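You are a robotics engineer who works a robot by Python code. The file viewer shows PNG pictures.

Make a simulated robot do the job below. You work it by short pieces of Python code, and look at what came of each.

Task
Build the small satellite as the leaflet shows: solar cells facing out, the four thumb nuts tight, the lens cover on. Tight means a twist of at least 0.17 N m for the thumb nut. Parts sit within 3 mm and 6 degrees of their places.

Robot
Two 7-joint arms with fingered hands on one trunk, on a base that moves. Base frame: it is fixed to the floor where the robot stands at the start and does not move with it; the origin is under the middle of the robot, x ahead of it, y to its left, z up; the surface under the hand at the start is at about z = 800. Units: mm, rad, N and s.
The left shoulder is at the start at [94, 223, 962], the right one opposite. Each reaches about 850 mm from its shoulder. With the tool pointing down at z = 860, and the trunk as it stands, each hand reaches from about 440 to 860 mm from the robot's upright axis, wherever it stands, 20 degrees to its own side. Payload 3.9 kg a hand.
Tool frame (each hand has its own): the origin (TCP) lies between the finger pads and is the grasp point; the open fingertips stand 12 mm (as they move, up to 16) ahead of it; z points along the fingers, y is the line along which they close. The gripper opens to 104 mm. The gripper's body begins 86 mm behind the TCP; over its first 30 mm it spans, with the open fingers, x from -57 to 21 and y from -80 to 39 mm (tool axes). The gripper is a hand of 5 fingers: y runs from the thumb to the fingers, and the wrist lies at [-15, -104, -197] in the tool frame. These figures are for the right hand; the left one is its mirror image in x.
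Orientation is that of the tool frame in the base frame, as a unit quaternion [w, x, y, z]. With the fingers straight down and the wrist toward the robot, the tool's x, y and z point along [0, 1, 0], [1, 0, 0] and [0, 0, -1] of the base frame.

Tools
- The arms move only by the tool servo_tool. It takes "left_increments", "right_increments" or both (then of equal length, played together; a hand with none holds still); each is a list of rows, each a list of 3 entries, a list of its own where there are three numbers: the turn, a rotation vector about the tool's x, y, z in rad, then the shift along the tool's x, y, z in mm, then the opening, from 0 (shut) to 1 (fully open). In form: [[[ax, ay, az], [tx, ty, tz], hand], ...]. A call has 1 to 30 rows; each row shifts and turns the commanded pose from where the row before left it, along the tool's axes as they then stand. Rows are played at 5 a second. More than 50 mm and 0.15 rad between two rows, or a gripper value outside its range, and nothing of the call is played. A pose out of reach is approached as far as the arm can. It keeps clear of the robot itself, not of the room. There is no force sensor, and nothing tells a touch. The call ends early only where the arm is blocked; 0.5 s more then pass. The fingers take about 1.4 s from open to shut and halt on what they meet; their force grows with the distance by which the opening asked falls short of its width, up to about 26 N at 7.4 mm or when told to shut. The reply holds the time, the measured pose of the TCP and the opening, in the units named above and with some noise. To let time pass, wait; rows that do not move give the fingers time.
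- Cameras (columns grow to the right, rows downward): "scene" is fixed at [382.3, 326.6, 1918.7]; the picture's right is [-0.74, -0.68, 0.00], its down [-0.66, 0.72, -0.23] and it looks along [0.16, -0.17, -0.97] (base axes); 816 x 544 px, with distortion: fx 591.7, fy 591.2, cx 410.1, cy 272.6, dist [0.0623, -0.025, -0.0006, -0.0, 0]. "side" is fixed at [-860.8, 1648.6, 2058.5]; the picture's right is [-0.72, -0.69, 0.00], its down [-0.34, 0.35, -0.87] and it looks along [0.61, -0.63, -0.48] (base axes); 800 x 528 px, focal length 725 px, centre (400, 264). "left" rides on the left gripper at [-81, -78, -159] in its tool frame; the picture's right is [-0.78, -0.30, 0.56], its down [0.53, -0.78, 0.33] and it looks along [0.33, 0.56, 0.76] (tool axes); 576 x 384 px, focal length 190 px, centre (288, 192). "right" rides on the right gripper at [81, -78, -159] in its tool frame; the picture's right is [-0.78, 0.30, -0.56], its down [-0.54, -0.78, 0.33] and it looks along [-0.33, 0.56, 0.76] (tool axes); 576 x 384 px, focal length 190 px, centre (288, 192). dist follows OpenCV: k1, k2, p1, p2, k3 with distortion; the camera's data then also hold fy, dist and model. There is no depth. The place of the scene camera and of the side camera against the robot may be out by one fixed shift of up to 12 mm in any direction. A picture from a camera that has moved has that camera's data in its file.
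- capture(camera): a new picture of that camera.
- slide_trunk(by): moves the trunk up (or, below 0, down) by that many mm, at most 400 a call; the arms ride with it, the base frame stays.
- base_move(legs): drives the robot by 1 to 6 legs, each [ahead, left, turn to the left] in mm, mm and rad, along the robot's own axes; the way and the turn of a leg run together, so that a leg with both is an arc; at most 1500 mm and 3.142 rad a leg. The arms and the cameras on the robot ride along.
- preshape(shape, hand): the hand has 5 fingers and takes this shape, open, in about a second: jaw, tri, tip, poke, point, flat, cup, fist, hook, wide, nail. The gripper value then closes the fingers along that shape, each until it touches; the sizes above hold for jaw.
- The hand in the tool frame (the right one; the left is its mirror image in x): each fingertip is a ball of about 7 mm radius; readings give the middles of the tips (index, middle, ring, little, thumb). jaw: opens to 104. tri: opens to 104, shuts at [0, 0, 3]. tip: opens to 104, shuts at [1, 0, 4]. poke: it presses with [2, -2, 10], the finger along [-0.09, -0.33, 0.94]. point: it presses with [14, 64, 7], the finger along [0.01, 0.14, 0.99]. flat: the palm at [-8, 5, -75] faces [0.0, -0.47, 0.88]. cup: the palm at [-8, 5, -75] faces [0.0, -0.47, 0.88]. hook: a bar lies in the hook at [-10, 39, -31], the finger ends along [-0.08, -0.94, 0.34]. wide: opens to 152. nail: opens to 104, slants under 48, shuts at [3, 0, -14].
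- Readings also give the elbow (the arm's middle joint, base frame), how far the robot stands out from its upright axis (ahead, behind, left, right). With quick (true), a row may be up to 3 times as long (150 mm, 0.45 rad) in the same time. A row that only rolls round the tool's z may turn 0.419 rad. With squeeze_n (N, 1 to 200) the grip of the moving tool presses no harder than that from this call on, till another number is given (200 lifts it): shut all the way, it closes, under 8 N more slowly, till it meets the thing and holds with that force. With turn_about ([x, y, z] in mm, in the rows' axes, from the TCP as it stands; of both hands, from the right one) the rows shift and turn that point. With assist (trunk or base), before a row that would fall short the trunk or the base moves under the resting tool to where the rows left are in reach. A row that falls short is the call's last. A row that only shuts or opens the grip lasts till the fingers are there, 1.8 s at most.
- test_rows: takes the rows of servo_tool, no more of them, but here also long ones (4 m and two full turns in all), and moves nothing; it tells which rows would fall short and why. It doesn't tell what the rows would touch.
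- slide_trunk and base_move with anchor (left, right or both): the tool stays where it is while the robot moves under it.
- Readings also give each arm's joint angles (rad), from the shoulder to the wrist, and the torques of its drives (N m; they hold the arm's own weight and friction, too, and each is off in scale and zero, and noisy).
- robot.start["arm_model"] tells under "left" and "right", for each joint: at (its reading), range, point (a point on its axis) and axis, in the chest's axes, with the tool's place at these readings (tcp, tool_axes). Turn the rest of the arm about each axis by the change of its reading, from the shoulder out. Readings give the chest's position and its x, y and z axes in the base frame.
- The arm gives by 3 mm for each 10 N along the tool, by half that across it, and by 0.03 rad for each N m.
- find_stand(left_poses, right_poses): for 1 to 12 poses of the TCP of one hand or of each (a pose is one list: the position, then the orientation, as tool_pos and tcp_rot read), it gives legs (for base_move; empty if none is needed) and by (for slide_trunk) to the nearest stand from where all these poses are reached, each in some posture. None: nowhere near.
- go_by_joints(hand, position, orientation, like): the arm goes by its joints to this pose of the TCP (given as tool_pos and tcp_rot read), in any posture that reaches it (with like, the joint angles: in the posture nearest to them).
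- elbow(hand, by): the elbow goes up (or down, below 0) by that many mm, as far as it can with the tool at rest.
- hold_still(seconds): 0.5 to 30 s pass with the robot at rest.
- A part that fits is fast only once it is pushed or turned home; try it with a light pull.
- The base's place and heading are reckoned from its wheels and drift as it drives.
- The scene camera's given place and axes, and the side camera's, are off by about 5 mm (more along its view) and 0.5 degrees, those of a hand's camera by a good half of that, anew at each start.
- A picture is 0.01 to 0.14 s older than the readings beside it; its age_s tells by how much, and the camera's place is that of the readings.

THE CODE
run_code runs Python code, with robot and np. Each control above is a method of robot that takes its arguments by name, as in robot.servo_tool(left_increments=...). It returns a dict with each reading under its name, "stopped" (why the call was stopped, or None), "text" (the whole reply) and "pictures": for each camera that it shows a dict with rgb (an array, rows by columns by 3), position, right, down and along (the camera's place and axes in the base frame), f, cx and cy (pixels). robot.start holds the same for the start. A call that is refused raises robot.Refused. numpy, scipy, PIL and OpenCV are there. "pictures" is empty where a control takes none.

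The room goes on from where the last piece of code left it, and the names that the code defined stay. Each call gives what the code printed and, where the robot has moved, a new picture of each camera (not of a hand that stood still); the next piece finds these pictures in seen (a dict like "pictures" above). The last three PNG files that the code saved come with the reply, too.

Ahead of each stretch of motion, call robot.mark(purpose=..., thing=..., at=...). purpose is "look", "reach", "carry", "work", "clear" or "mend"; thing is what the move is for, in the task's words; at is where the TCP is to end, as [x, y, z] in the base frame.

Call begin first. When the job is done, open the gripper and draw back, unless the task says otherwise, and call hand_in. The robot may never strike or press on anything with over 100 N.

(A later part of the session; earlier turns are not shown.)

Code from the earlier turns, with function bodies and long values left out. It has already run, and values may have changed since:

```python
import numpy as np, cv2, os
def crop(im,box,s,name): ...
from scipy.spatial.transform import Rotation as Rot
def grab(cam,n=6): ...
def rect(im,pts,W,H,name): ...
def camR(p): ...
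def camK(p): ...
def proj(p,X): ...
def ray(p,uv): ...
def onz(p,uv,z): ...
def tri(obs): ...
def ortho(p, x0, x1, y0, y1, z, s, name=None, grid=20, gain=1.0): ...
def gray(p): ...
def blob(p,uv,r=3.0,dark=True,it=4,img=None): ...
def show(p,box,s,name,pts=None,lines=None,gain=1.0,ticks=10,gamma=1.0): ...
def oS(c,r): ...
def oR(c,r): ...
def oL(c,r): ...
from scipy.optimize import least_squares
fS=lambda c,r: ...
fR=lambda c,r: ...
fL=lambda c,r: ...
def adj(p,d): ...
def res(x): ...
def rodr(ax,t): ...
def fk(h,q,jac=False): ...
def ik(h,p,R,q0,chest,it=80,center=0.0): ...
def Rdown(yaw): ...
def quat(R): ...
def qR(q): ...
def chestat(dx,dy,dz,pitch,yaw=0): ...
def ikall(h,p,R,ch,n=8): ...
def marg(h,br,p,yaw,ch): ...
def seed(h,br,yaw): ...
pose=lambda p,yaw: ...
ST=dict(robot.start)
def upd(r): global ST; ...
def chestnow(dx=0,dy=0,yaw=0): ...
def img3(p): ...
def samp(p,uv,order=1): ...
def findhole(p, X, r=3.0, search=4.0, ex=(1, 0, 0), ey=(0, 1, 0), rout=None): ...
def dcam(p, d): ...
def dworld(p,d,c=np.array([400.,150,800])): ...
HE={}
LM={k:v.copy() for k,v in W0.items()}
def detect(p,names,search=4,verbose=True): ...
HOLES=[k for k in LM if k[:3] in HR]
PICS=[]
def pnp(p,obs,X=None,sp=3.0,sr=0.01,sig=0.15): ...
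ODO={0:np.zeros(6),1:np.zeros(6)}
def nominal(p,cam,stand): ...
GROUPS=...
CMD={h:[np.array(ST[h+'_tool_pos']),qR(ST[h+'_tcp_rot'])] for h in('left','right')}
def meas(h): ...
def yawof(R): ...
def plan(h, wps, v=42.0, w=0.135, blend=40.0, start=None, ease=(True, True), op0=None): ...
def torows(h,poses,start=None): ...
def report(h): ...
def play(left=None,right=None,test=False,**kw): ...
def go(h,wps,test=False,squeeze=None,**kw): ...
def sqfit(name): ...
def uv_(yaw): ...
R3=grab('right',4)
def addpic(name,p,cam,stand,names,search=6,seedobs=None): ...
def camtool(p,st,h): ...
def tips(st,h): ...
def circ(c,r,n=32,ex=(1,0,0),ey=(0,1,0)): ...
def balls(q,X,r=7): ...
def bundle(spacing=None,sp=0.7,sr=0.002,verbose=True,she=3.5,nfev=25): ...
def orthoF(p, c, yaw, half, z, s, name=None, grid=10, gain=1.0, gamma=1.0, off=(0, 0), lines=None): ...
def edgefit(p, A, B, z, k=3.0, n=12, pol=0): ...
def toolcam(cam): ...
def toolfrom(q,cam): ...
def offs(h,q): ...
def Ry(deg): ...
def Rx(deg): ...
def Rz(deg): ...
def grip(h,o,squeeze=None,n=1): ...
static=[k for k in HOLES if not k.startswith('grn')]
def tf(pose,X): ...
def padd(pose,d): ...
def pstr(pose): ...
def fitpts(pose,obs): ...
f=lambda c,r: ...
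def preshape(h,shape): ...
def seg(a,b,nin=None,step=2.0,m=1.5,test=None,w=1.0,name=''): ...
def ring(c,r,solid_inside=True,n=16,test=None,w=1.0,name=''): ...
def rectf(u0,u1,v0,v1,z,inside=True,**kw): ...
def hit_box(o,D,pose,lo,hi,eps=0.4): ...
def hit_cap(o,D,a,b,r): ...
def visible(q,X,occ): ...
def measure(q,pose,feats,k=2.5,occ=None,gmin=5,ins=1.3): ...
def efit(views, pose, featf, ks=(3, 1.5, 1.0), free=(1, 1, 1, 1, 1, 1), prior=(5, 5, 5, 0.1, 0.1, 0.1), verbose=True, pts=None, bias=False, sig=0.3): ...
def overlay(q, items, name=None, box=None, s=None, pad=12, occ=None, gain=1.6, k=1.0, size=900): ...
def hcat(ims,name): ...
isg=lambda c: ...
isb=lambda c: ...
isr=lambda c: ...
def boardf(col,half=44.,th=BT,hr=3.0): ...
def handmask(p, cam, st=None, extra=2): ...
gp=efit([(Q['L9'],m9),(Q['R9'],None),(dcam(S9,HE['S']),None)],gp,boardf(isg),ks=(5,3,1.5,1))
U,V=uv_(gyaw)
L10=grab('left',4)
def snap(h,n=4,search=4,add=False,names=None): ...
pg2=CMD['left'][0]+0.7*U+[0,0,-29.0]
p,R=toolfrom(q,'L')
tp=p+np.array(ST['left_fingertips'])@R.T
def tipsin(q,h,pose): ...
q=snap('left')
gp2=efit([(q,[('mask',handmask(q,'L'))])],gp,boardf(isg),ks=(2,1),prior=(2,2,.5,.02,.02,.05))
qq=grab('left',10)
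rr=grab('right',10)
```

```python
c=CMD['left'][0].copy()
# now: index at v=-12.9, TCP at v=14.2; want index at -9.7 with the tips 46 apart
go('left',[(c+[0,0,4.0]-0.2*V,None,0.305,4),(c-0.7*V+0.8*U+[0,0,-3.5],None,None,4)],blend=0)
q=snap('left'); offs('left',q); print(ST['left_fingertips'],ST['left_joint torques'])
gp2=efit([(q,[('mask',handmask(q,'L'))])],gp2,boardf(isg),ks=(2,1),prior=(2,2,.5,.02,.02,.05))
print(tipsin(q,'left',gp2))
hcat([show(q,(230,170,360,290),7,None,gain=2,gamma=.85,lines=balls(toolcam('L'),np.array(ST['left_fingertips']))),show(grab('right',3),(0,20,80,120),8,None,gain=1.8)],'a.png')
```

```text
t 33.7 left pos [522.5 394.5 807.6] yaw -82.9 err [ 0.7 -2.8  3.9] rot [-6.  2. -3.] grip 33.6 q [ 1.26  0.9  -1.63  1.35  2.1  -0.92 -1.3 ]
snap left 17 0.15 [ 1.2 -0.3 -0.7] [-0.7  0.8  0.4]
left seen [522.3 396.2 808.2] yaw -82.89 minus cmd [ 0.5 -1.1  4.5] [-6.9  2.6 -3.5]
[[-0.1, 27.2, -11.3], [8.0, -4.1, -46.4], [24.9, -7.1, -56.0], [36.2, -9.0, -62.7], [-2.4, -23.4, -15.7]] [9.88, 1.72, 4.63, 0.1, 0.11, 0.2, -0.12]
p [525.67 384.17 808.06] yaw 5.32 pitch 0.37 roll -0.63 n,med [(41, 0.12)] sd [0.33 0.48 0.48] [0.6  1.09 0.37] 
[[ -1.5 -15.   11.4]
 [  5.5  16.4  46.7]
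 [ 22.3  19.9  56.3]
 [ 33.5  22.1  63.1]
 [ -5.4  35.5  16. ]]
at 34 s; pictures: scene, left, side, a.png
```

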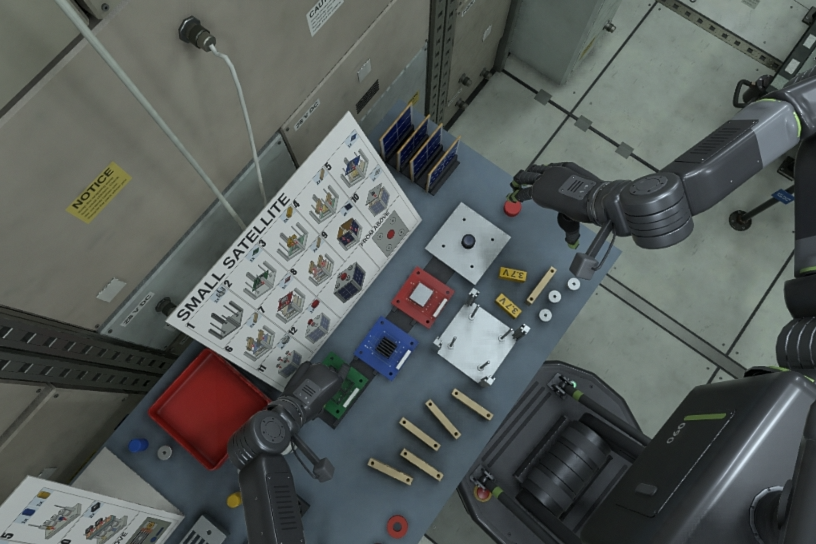

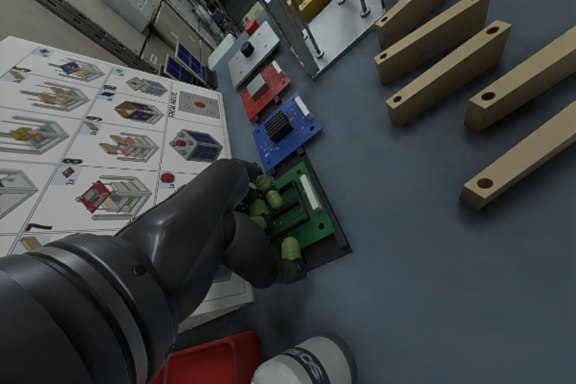

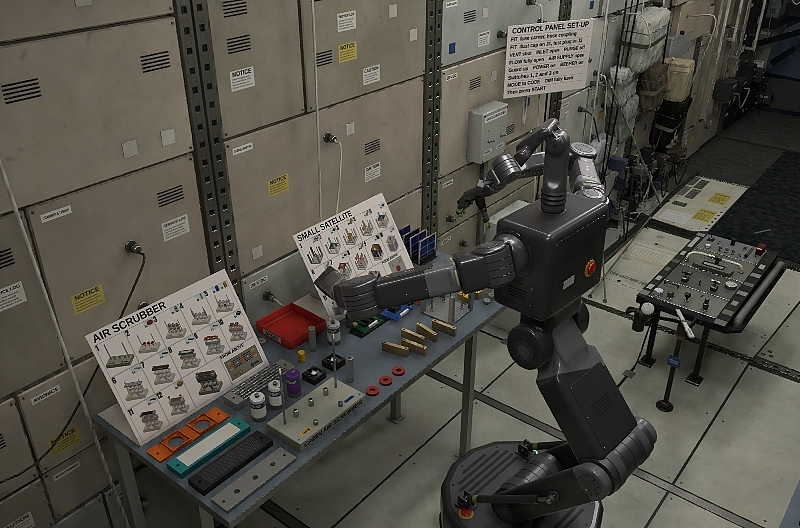

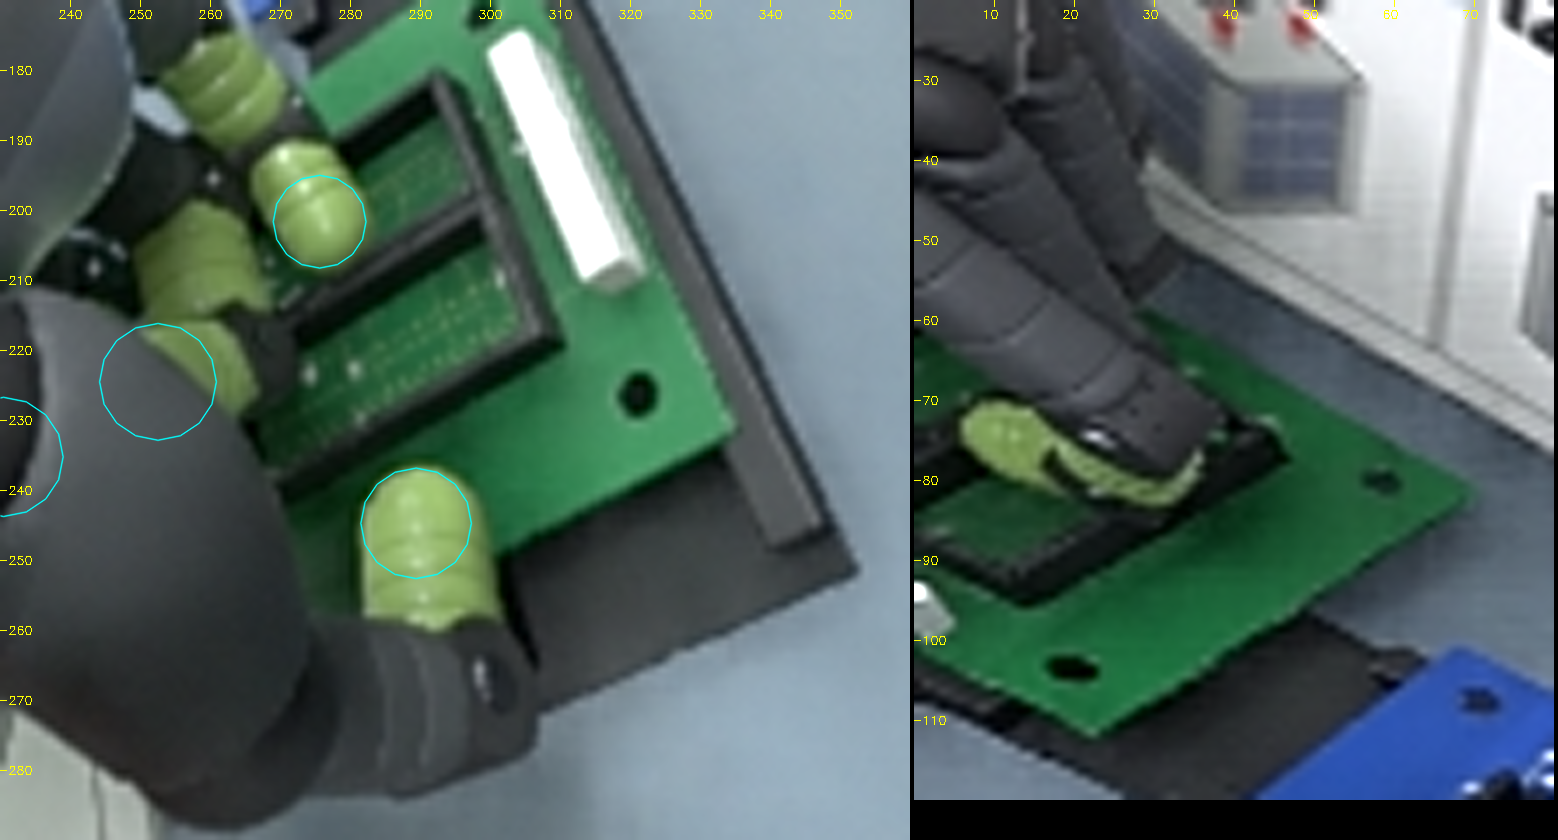

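```python
rq=snap('right')
gp2=efit([(q,[('mask',handmask(q,'L'))]),(rq,None)],gp2,boardf(isg),ks=(6,3,2,1),prior=(5,5,.5,.02,.02,.05))
print(tipsin(q,'left',gp2))
grip('left',0.12,16)
q=snap('left'); offs('left',q); print(ST['left_joint torques']); rq=snap('right')
gp2=efit([(q,[('mask',handmask(q,'L'))]),(rq,None)],gp2,boardf(isg),ks=(6,3,2,1),prior=(5,5,3,.05,.05,.05))
print(tipsin(q,'left',gp2))
hcat([overlay(q,[(gp2,boardf(isg)(q,gp2))],box=(230,160,360,290),gain=2),show(rq,(0,20,80,120),8,None,gain=1.8)],'a.png')
```

```text
snap right 17 0.08 [ 0.7  0.3 -1. ] [ 0.6 -0.6  0.5]
p [526.4  378.53 807.91] yaw 5.40 pitch 0.18 roll -0.29 n,med [(97, 0.13), (103, 0.17)] sd [0.09 0.1  0.17] [0.22 0.19 0.13] 
[[-1.7 -9.2 11.7]
 [ 5.5 22.3 46.7]
 [22.3 25.9 56.3]
 [33.5 28.1 63. ]
 [-5.5 41.3 16. ]]
t 35.2 left pos [522.3 393.6 807.8] yaw -82.9 err [ 0.5 -3.7  4.1] rot [-6.  2. -3.] grip 24.2 q [ 1.27  0.9  -1.63  1.35  2.1  -0.92 -1.3 ]
[[-2.2, 18.7, -14.3], [8.7, -4.4, -51.8], [25.2, -6.0, -60.4], [37.9, -8.2, -66.8], [-2.3, -18.6, -16.5]]
snap left 17 0.16 [ 0.9 -1.  -0.8] [1.  0.2 0. ]
left seen [522.6 394.6 808.2] yaw -82.89 minus cmd [ 0.8 -2.7  4.5] [-6.9  2.  -3.5]
[10.56, 2.53, 3.94, -0.8, -0.27, -0.15, -0.13]
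snap right 17 0.08 [ 0.2 -0.2  0. ] [ 1.5  1.5 -0.8]
p [527.15 379.54 803.32] yaw 4.57 pitch -1.85 roll -3.32 n,med [(95, 0.25), (46, 0.14)] sd [0.15 0.17 0.28] [0.36 0.24 0.17] 
[[-4.  -4.5 19.2]
 [ 7.1 17.2 57.5]
 [23.9 19.1 65.6]
 [36.7 21.5 71.7]
 [-5.7 32.6 23.4]]
at 35 s; pictures: scene, left, side, a.png
```

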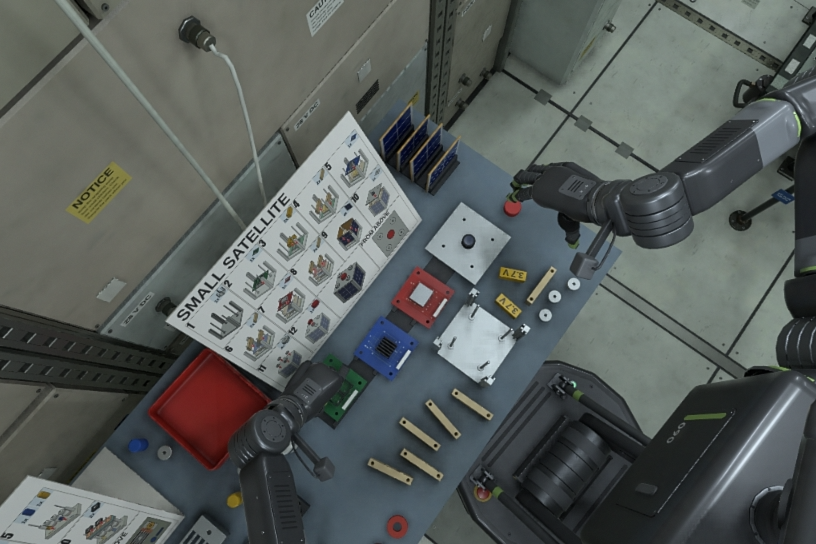

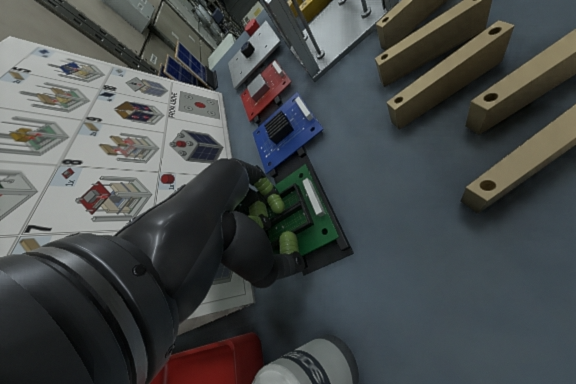

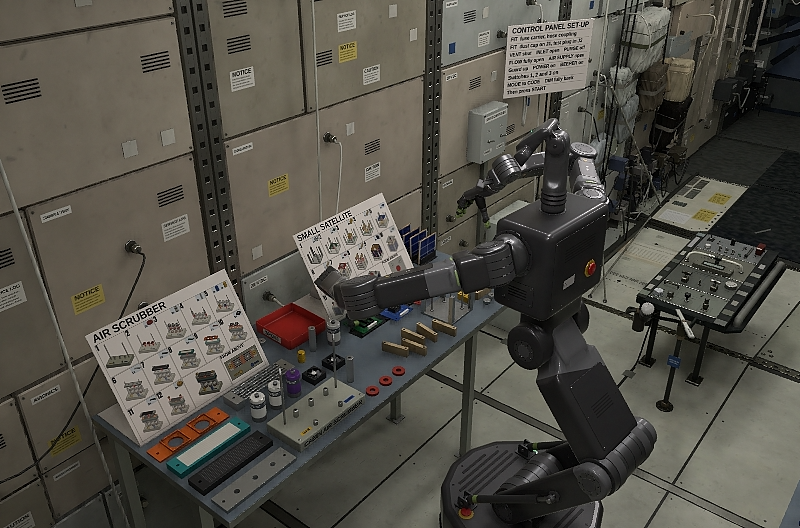

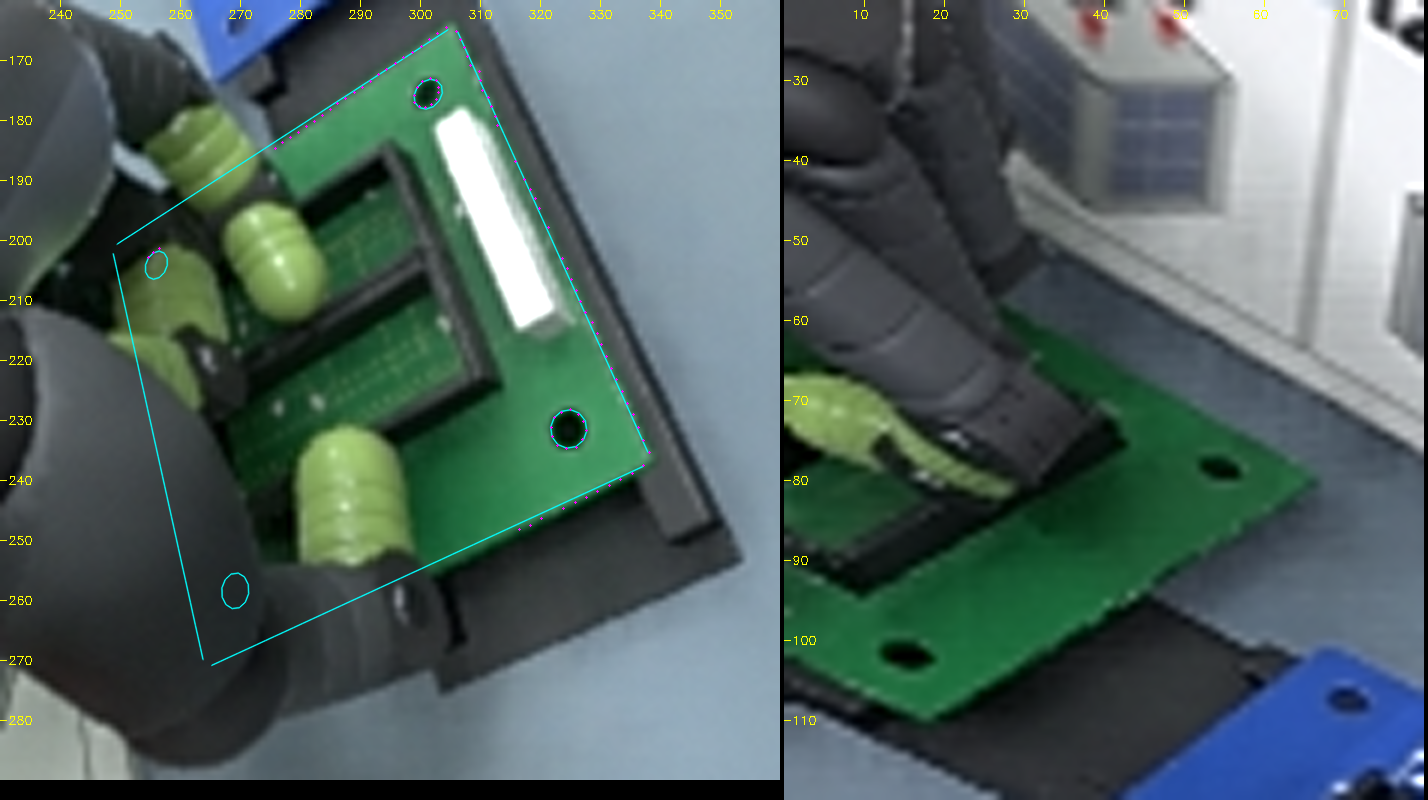

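```python
gp2=(np.array([525.5,383,808.]),Rz(6))
gp2=efit([(q,[('mask',handmask(q,'L'))]),(rq,None)],gp2,boardf(isg),ks=(5,3,2,1),prior=(5,5,.5,.02,.02,.05))
print(tipsin(q,'left',gp2))
def rel(a,b): return ((b[0]-a[0])@a[1],a[1].T@b[1])
def comp(a,b): return (a[0]+a[1]@b[0],a[1]@b[1])
def inv(a): return (-a[1].T@a[0],a[1].T)
held=rel(toolfrom(q,'L'),gp2)
robot.mark(purpose='carry',thing='green board',at=[385,155,935])
go('left',[(CMD['left'][0]+[0,0,22],None,None,6)])
q=snap('left'); offs('left',q); print(ST['left_fingertips']); rq=snap('right')
gp3=efit([(q,[('mask',handmask(q,'L'))]),(rq,None)],comp(toolfrom(q,'L'),held),boardf(isg),ks=(6,4,3,2,1),prior=(3,3,3,.1,.1,.05))
print(tipsin(q,'left',gp3))
hcat([overlay(q,[(gp3,boardf(isg)(q,gp3))],box=(230,160,360,290),gain=2),overlay(rq,[(gp3,boardf(isg)(rq,gp3))],box=(0,20,90,130),gain=2)],'a.png')
```

```text
p [525.08 382.77 807.9 ] yaw 5.71 pitch 0.17 roll -0.25 n,med [(101, 0.12), (98, 0.18)] sd [0.09 0.1  0.17] [0.23 0.2  0.13] 
[[-3.  -6.7 14.7]
 [ 7.3 16.7 52.1]
 [23.8 18.7 60.7]
 [36.4 21.3 67.1]
 [-4.  30.5 16.8]]
t 37.0 left pos [520.  395.7 823.6] yaw -82.8 err [-1.8 -1.6 -2.1] rot [-0.  6. -1.] grip 21.1 q [ 1.31  0.92 -1.66  1.39  2.1  -0.94 -1.26]
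snap left 18 0.12 [ 1.4  0.3 -0.4] [-0.5  0.2  1. ]
left seen [520.8 396.9 824.3] yaw -82.89 minus cmd [-1.  -0.3 -1.3] [ 1.1  4.7 -3.4]
[[-2.1, 17.9, -13.2], [9.3, -1.8, -58.0], [24.6, -5.6, -64.6], [37.6, -6.0, -70.6], [-2.8, -17.7, -13.8]]
snap right 17 0.09 [-0.  -0.  -0.6] [-0.2 -1.  -1. ]
p [524.23 385.95 822.61] yaw 7.36 pitch -7.14 roll -0.65 n,med [(89, 0.09), (90, 0.32)] sd [0.1  0.09 0.22] [0.29 0.23 0.11] 
[[-2.2 -6.8 15.2]
 [14.9 12.3 58.4]
 [31.  16.  63.1]
 [44.6 16.3 67.3]
 [-2.7 28.8 16.4]]
at 37 s; pictures: scene, left, side, a.png
```

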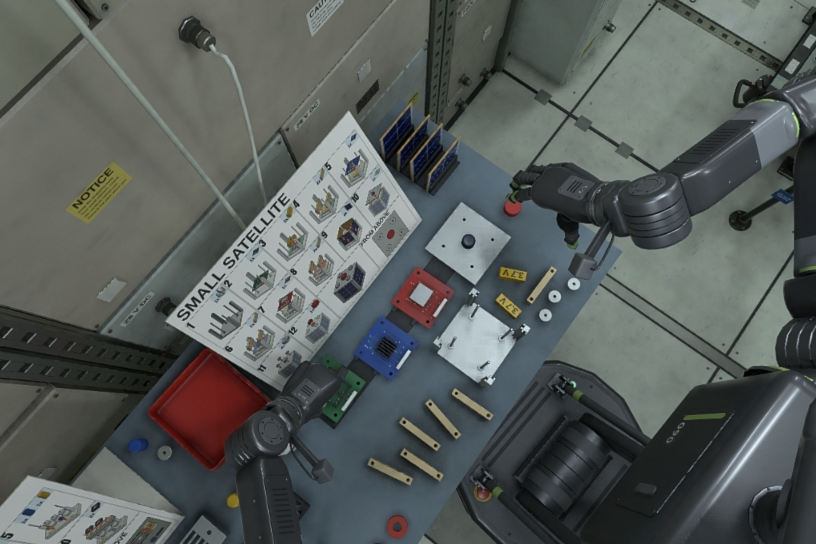

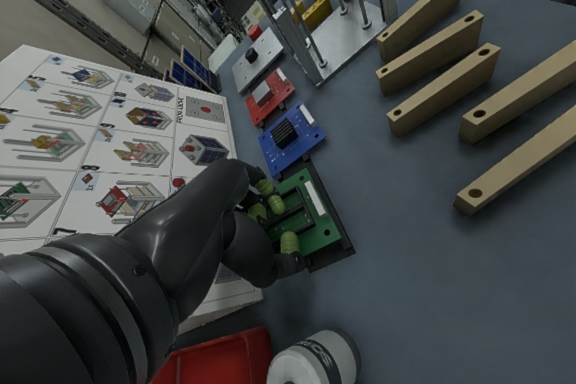

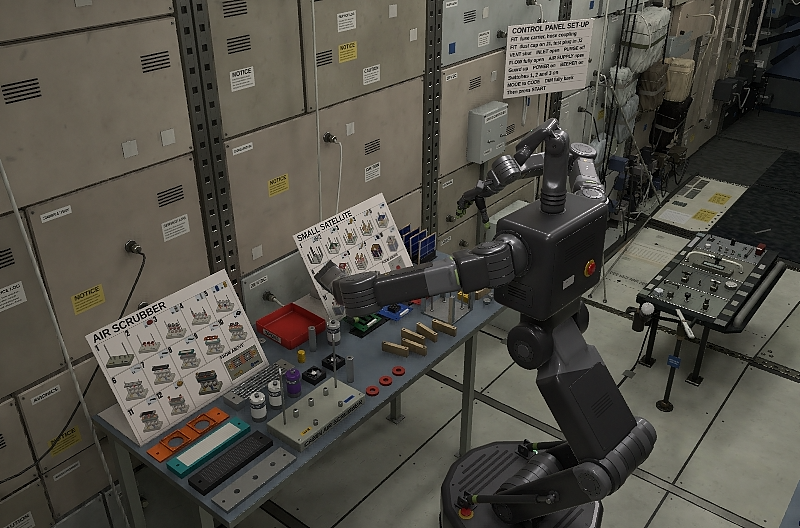

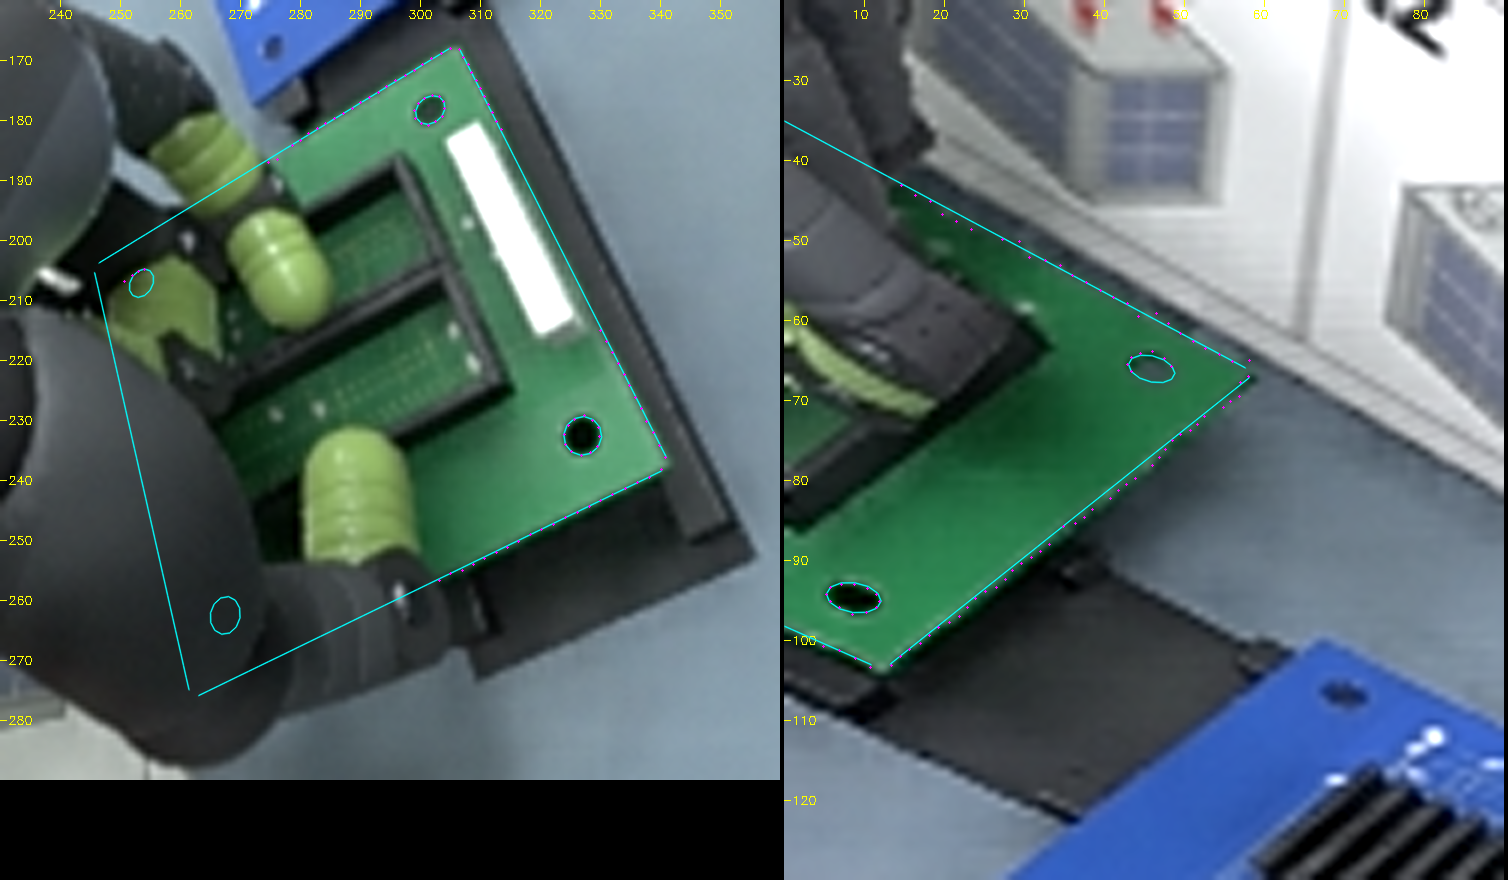

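```python
qL=q; held=rel(toolfrom(q,'L'),gp3)
bundle(68,verbose=False); Q={pc['name']:pc['q'] for pc in PICS}
print({c:HE[c].round(4) for c in HE},[round(float(np.mean([LM[k][2] for k in g])),2) for g in GROUPS])
X=np.array([LM['t'+s] for s in('FL','FR','NL','NR')]); a=(X[0]+X[1]-X[2]-X[3])/2; b=(X[0]+X[2]-X[1]-X[3])/2
ZT=float(np.mean([LM[k][2] for k in GROUPS[-1]]))
FP=(np.r_[X.mean(0)[:2],ZT],Rz(np.degrees(np.arctan2(a[1]-b[0],a[0]+b[1])))); print(pstr(FP))
FD=dict(hp=4.0,rr=2.3,ht=123.0,hq=100.4,half=60.0)
def rodf(q,pose,h0=14,h1=100,rods=None):
    c=(q['position']-pose[0])@pose[1]; F=[]
    for a,b in rods or[(34,34),(34,-34),(-34,34),(-34,-34)]:
        d=np.array([a-c[0],b-c[1],0.]); d/=np.linalg.norm(d); n=np.array([-d[1],d[0],0])
        for s in(1,-1):
            o=np.array([a,b,0])+s*FD['rr']*n; F.append(seg(o+[0,0,h0],o+[0,0,h1],-s*n,step=3,m=0,name='rod'))
    return F
def platef(q,pose):
    H=FD['half']; F=[]; t=lambda a,b:a.mean()>b.mean()*1.15
    for f in rectf(-H,H,-H,H,FD['hp'],test=t,m=17): F.append(f)
    return F
def postf(q,pose):
    H=FD['half']; F=[]; z=FD['hq']; t=lambda a,b:a.mean()>b.mean()*1.1
    for a in(1,-1):
        for b in(1,-1):
            F.append(seg((a*H,b*46,z),(a*H,b*H,z),(-a,0,0),step=1.5,m=1,test=t,name='post')); F.append(seg((a*46,b*H,z),(a*H,b*H,z),(0,-b,0),step=1.5,m=1,test=t,name='post'))
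    return F
def frameocc(pose):
    o=[]
    for a in(1,-1):
        for b in(1,-1):
            o.append(('box',pose,np.minimum([a*45.5,b*50.5,0],[a*60,b*60,100.3])+.3,np.maximum([a*45.5,b*50.5,0],[a*60,b*60,100.3])-.3))
            o.append(('box',pose,np.minimum([a*50.5,b*45.5,0],[a*60,b*60,100.3])+.3,np.maximum([a*50.5,b*45.5,0],[a*60,b*60,100.3])-.3))
    return o
framef=lambda q,pose:rodf(q,pose)+platef(q,pose)+postf(q,pose)
vs=[(Q[n],frameocc) for n in('R0','R1','R2','R9','L0','L1','L2','L3','L4','L7','L9','S0','S2')]
FP=efit(vs,FP,rodf,ks=(1.5,1),free=(1,1,0,0,0,1))
def scan(key,vals,ff):
    out=[]
    for v in vals:
        FD[key]=v; e=[]
        for q_,_ in vs:
            m=measure(q_,FP,ff(q_,FP),1.2,frameocc(FP)); e+=[min(abs(x[5]),.6)**2 for x in m]
        out.append(np.mean(e))
    FD[key]=vals[int(np.argmin(out))]; print(key,FD[key],np.round(out,3))
scan('rr',[1.8,2,2.2,2.4,2.6],rodf); scan('hp',[2,3,4,5,6],platef); scan('half',[59.4,59.7,60,60.3],platef); scan('hq',[99.4,100,100.6,101.2],postf)
FP2=efit(vs,FP,framef,ks=(1.5,1))
hcat([overlay(Q['R9'],[(FP,framef(Q['R9'],FP))],occ=frameocc(FP),gain=1.2),overlay(Q['L3'],[(FP,framef(Q['L3'],FP))],occ=frameocc(FP),gain=1.2)],'a.png')
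```

```text
{'S': array([-2.518 ,  1.6123,  5.6443,  0.0033, -0.0009, -0.0008]), 'R': array([-0.7174,  1.3115,  0.2299,  0.0011, -0.0033,  0.0005]), 'L': array([ 2.3896,  0.1647, -3.2046, -0.0003, -0.0055,  0.0049])} [811.18, 808.34, 826.25, 813.6, 922.54, 809.18, 900.04, 799.61]
p [386.81 144.68 799.61] yaw 5.98 pitch 0.00 roll 0.00
p [386.78 144.68 799.61] yaw 6.06 pitch 0.00 roll 0.00 n,med [(222, 0.1), (231, 0.1), (231, 0.09), (228, 0.12), (228, 0.18), (221, 0.13), (130, 0.15), (175, 0.16), (122, 0.16), (175, 0.16), (166, 0.17), (232, 0.14), (232, 0.14)] sd [0.01 0.02 0.  ] [0.   0.   0.02] 
rr 2.2 [0.129 0.063 0.041 0.064 0.131]
hp 6 [0.19  0.166 0.142 0.119 0.086]
half 59.7 [0.075 0.048 0.086 0.18 ]
hq 99.4 [0.034 0.066 0.071 0.079]
p [386.75 144.57 799.74] yaw 6.06 pitch 0.05 roll -0.10 n,med [(397, 0.11), (409, 0.11), (407, 0.1), (403, 0.11), (428, 0.09), (422, 0.09), (215, 0.09), (329, 0.17), (282, 0.16), (336, 0.17), (325, 0.16), (409, 0.08), (410, 0.08)] sd [0.01 0.02 0.03] [0.02 0.01 0.01]
at 37 s; pictures: a.png
```

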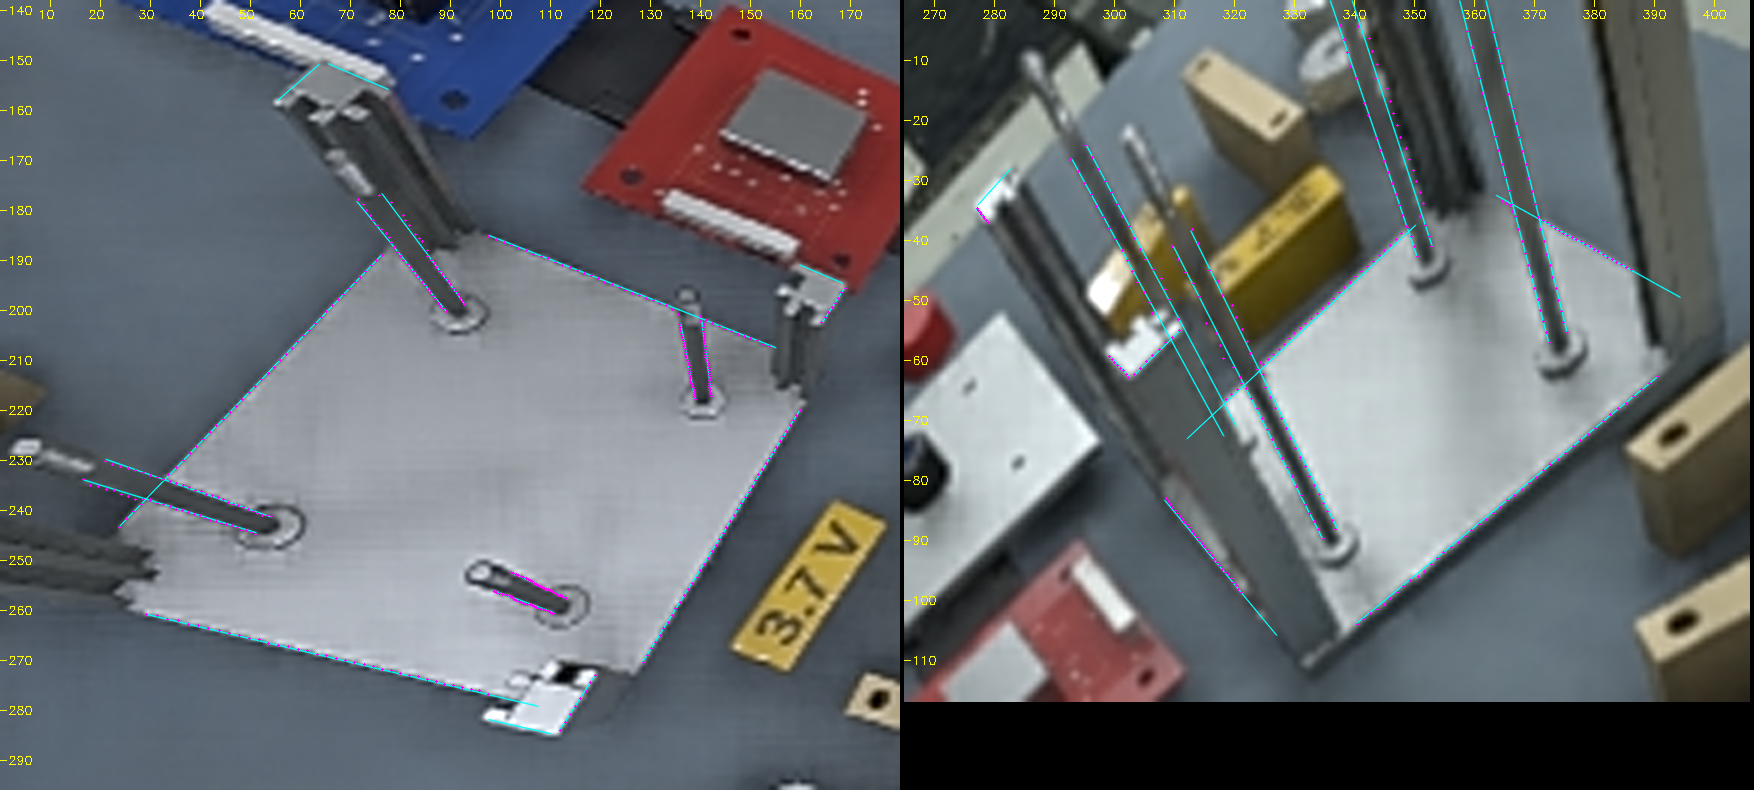

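```python
FD.update(hp=6.0,half=59.65,hq=99.7,rr=2.25,ht=122.8)
FP=(np.array([386.77,144.64,799.65]),Rz(6.06))
def fpose(u=0,v=0,h=0,yaw=0): return comp(FP,(np.array([u,v,h],float),Rz(yaw)))
def correct(h,cur,tgt):
    # command that moves a held thing from pose cur to pose tgt
    dR=tgt[1]@cur[1].T; p,R=CMD[h]; return (tgt[0]+dR@(p-cur[0]),dR@R)
def err(cur,tgt):
    r=rel(tgt,cur); print('  error u,v,h',r[0].round(2),'rot deg',np.degrees(Rot.from_matrix(r[1]).as_rotvec()).round(2)); return r
tp_,tR=correct('left',gp3,fpose(h=135))
robot.mark(purpose='carry',thing='green board',at=tp_.tolist())
c=CMD['left'][0]
go('left',[(np.r_[c[:2]+[-8,-15],945],tR,None,25),(np.r_[tp_[:2]+[8,15],950],None,None,32),(tp_,None,None,10)],blend=[50,12])
static=[k for k in HOLES if not k.startswith('grn')]
q=snap('left'); offs('left',q); print(ST['left_fingertips']); rq=snap('right')
g=efit([(q,[('mask',handmask(q,'L'))]),(rq,None)],comp(toolfrom(q,'L'),held),boardf(isg),ks=(6,4,3,2,1),prior=(3,3,3,.1,.1,.05))
err(g,fpose(h=135)); print(tipsin(q,'left',g))
hcat([overlay(q,[(g,boardf(isg)(q,g)),(FP,framef(q,FP))],gain=1.5,k=0),overlay(rq,[(g,boardf(isg)(rq,g)),(FP,framef(rq,FP))],gain=1.5,k=0)],'a.png')
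```

```text
t 41.4 left pos [384.2 155.5 935.6] yaw -84.1 err [-0.8 -0.5 -2.3] rot [-1.  1. -1.] grip 20.8 q [ 1.64  0.63 -1.79  2.    1.74 -0.76 -0.16]
snap left 13 0.07 [-0.4 -0.2 -0. ] [ 0.2  0.5 -0.5]
left seen [384.8 156.1 935.8] yaw -84.05 minus cmd [-0.2  0.1 -2.2] [ 1.6  1.9 -1.1]
[[-2.1, 17.9, -13.2], [9.3, -1.8, -58.0], [24.6, -5.6, -64.6], [37.6, -6.0, -70.6], [-2.8, -17.7, -13.8]]
snap right 13 0.08 [ 0.3 -0.3 -0.2] [ 0.6 -1.2 -0.6]
p [387.9  145.02 934.01] yaw 6.47 pitch -0.76 roll 0.60 n,med [(72, 0.22), (108, 0.13)] sd [0.06 0.09 0.18] [0.24 0.33 0.11] 
  error u,v,h [ 1.16  0.26 -0.64] rot deg [ 0.61 -0.76  0.41]
[[-2.2 -6.6 15. ]
 [15.5 12.9 57.8]
 [31.6 16.5 62.2]
 [45.3 16.8 66.4]
 [-2.5 29.  15.8]]
at 41 s; pictures: scene, left, side, a.png
```

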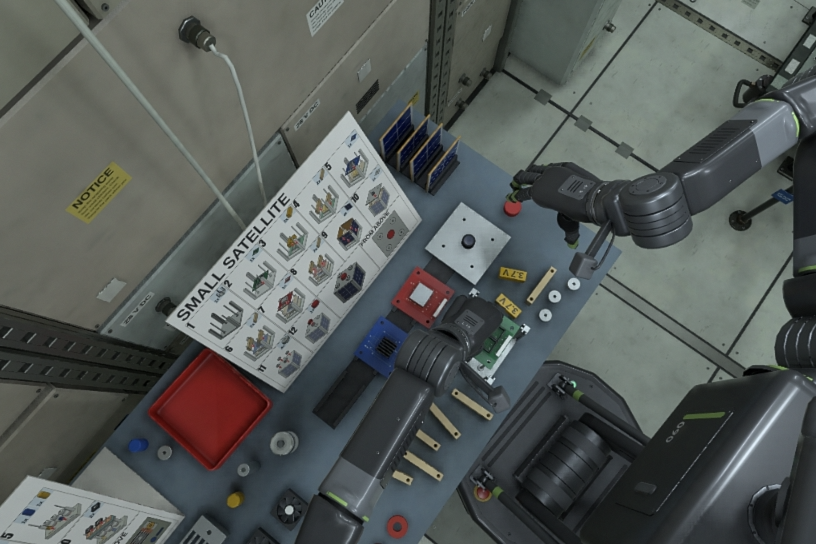

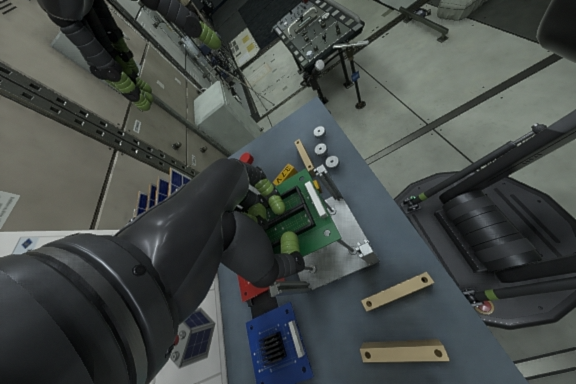

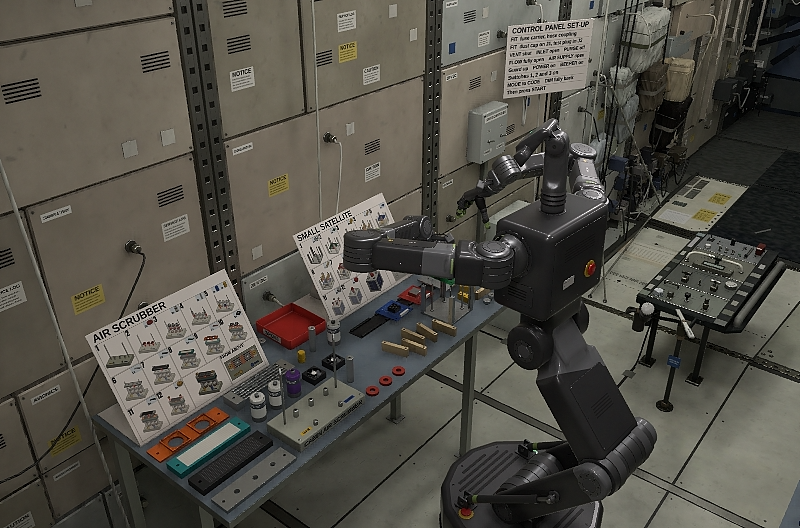

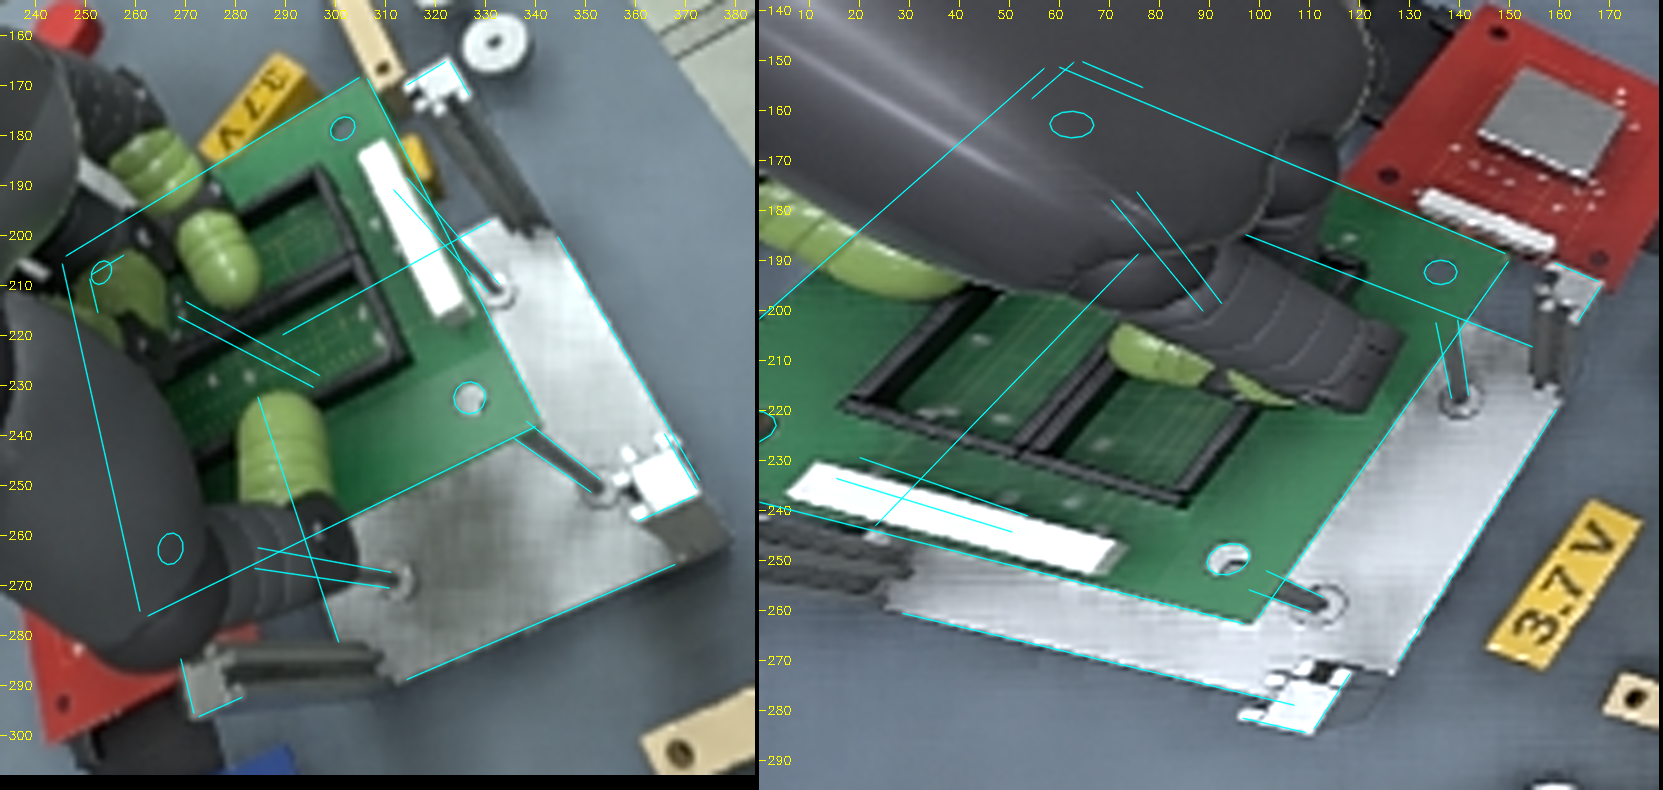

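```python
def camfit(q0,cam,objs,occ,holes=None,ks=(2,1.2,1),sp=1.5,sr=.005,verbose=True):
    # objs: list of (pose,featf); refines the camera pose with edges and hole landmarks
    base=dict(q0); base.update({k:v for k,v in nominal(q0['raw'],cam,max(ODO)).items() if k in('position','right','down','along')}) if 'raw' in q0 else None
    o=detect(q0,holes if holes is not None else static,1.5,False); e={k:np.linalg.norm(proj(q0,LM[k])[0]-o[k]) for k in o}
    o={k:v for k,v in o.items() if e[k]<0.9 and visible(q0,LM[k][None],occ)[0]}
    P3=np.array([LM[k] for k in o]).reshape(-1,3); UV=np.array(list(o.values())).reshape(-1,2)
    R=camR(base); d=np.r_[R.T@(q0['position']-base['position']),Rot.from_matrix(R.T@camR(q0)).as_rotvec()]
    for k in ks:
        q=dcam(base,d); X=[];E=[];N=[];Wt=[]
        for pose,ff in objs:
            for m in measure(q,pose,ff(q,pose),k,occ): X.append(tf(pose,m[0]));E.append(m[1]);N.append(m[2]);Wt.append(m[3])
        X,E,N,Wt=[np.array(a) for a in(X,E,N,Wt)]
        def f(d):
            q=dcam(base,d); r=[d[:3]/sp,d[3:]/sr]
            if len(X): e=((proj(q,X)-E)*N).sum(1)/0.3; r.append(e/(1+(e/max(k,1))**2)**.4*Wt)
            if len(P3): e=((proj(q,P3)-UV)/0.12).ravel(); r.append(e/(1+(e/2)**2)**.25)
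            return np.concatenate(r)
        s=least_squares(f,d,x_scale='jac'); d=s.x
    q=dcam(base,d)
    if verbose: print('camfit',cam,'edges',len(X),np.median(np.abs(((proj(q,X)-E)*N).sum(1))).round(2) if len(X) else '','holes',len(P3),'moved',(q['position']-q0['position']).round(2))
    return q
def handocc(h,pose=None,st=None):
    st=st or ST; pose=pose or (np.array(st[h+'_tool_pos']),qR(st[h+'_tcp_rot'])); sg=1 if h=='left' else -1; S=np.array([sg,1,1.]); o=[]
    W=lambda x:tf(pose,np.array(x,float)*S)
    for x in(-4,16,38): o.append(('cap',W((x,26,-82)),W((x*.6+6,-55,-130)),24))
    o.append(('cap',W((15,-55,-130)),W((15,-115,-212)),47)); o.append(('cap',W((15,-115,-212)),np.array(st[h+'_elbow']),50))
    o.append(('cap',W((-81,-84,-168)),W((-20,-95,-175)),22))
    T=np.array(st[h+'_fingertips'])*S
    for i,t in enumerate(T):
        b=np.array([[-8,32,-72],[11,34,-72],[28,30,-72],[45,24,-72],[-2,-38,-88]][i],float)
        m=np.array([b[0]*.6+t[0]*.4,max(t[1]+14,36),-28]) if i<4 else np.array([t[0],min(t[1]-12,-42),-32])
        o+=[('cap',W(b),W(m),12 if i<4 else 19),('cap',W(m),W(t),10.5 if i<4 else 12)]
    return o
def boardocc(g,half=44): return [('box',g,(-half,-half,-2.7),(half,half,0))]
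def bpose(n): c,y=sqfit(n); return (c,Rz(y))
BP={'blu':bpose('blu'),'red':bpose('red')}
for half in(43.4,43.7,44,44.3):
    e=[]
    for n,col in(('blu',isb),('red',isr)):
        for nm in('R0','R2','L3','L7','L9','L2','S2'):
            F=[f for f in boardf(col,half)(Q[nm],BP[n]) if f['w']==1 and f['name']!='hole']; e+=[m[5] for m in measure(Q[nm],BP[n],F,1.2)]
    print(half,np.median(e).round(2),end='; ')
print()
oL=[('mask',handmask(q,'L'))]; oR=[('mask',handmask(rq,'R'))]+handocc('left')
q2=camfit(q,'L',[(FP,framef)],oL+boardocc(g)+frameocc(FP)); rq2=camfit(rq,'R',[(FP,framef)],oR+boardocc(g)+frameocc(FP))
for vs_ in([(q2,oL)],[(rq2,oR)],[(q2,oL),(rq2,oR)]):
    g2=efit(vs_,g,boardf(isg,43.8),ks=(2,1,1),bias=True); err(g2,fpose(h=135))
```

```text
43.4 0.26; 43.7 0.11; 44 -0.05; 44.3 -0.2; 
camfit L edges 246 0.12 holes 13 moved [ 0.26 -0.21  0.09]
camfit R edges 202 0.1 holes 11 moved [0.59 0.34 0.35]
p [387.4  145.97 935.36] yaw 6.23 pitch -0.40 roll 0.15 n,med [(67, 0.14)] sd [0.48 1.05 2.58] [1.48 0.99 0.32] ('bias', array([-0.06]))
  error u,v,h [0.77 1.25 0.71] rot deg [ 0.15 -0.4   0.17]
p [387.98 144.92 935.25] yaw 6.43 pitch -1.22 roll 0.61 n,med [(88, 0.12)] sd [0.1  0.29 0.79] [0.72 1.29 0.17] ('bias', array([0.04]))
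  error u,v,h [1.23 0.15 0.6 ] rot deg [ 0.61 -1.22  0.38]
p [387.9  145.09 934.83] yaw 6.53 pitch -1.48 roll 0.72 n,med [(73, 0.21), (89, 0.12)] sd [0.08 0.09 0.3 ] [0.31 0.51 0.12] ('bias', array([-0.01,  0.05]))
  error u,v,h [1.17 0.32 0.18] rot deg [ 0.72 -1.48  0.48]
at 41 s; pictures: none, as the robot has not moved
```

```python
BH=43.9
def see_board(col,g0,ks=(3,2,1,1),extra=None,prior=(3,3,3,.05,.05,.05),hand='left',name='a.png',objs=None):
    ql=snap('left'); qr=snap('right'); 
    oL=[('mask',handmask(ql,'L'))]+handocc('right'); oR=[('mask',handmask(qr,'R'))]+handocc('left')
    if callable(g0): g0=g0(ql,qr)
    ex=extra or []; objs=objs or [(FP,framef)]
    ql=camfit(ql,'L',objs,oL+boardocc(g0)+frameocc(FP)+ex); qr=camfit(qr,'R',objs,oR+boardocc(g0)+frameocc(FP)+ex)
    ff=boardf(col,BH); fo=frameocc(FP)
    g=efit([(ql,oL+fo),(qr,oR+fo)],g0,ff,ks=ks,prior=prior,bias=True)
    if name: hcat([overlay(x,[(g,ff(x,g))],gain=1.5,occ=o,pad=20,size=800) for x,o in((ql,oL),(qr,oR))],name)
    return g,ql,qr
g=(0.5*(g[0]+g2[0]),Rot.from_matrix([g[1],g2[1]]).mean().as_matrix())
held=rel(toolfrom(q2,'L'),g)
p_,R_=correct('left',g,fpose(h=127.5))
go('left',[(p_,R_,None,4)])
g,ql,qr=see_board(isg,lambda ql,qr:comp(toolfrom(ql,'L'),held)); err(g,fpose(h=127.5)); offs('left',ql)
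```

```text
t 42.4 left pos [382.9 154.4 929.2] yaw -84.6 err [-1.1 -1.3 -1.4] rot [ 1. -2. -3.] grip 20.9 q [ 1.61  0.63 -1.79  1.99  1.76 -0.76 -0.2 ]
snap left 14 0.12 [ 1.7  1.1 -1. ] [ 0.9 -3.3 -0.3]
snap right 13 0.07 [ 0.2 -0.8 -0.1] [-0.1 -1.4 -1. ]
camfit L edges 222 0.11 holes 13 moved [ 0.68 -0.76  0.38]
camfit R edges 189 0.1 holes 11 moved [0.38 0.24 0.26]
p [387.15 144.31 928.74] yaw 5.85 pitch -0.97 roll -0.27 n,med [(68, 0.23), (95, 0.14)] sd [0.07 0.1  0.3 ] [0.29 0.5  0.1 ] ('bias', array([-0.05, -0.02]))
  error u,v,h [ 0.34 -0.37  1.59] rot deg [-0.27 -0.97 -0.22]
left seen [384.1 155.3 929.6] yaw -84.56 minus cmd [ 0.1 -0.3 -1. ] [ 2.4  1.8 -2. ]
at 42 s; pictures: scene, left, side, a.png
```

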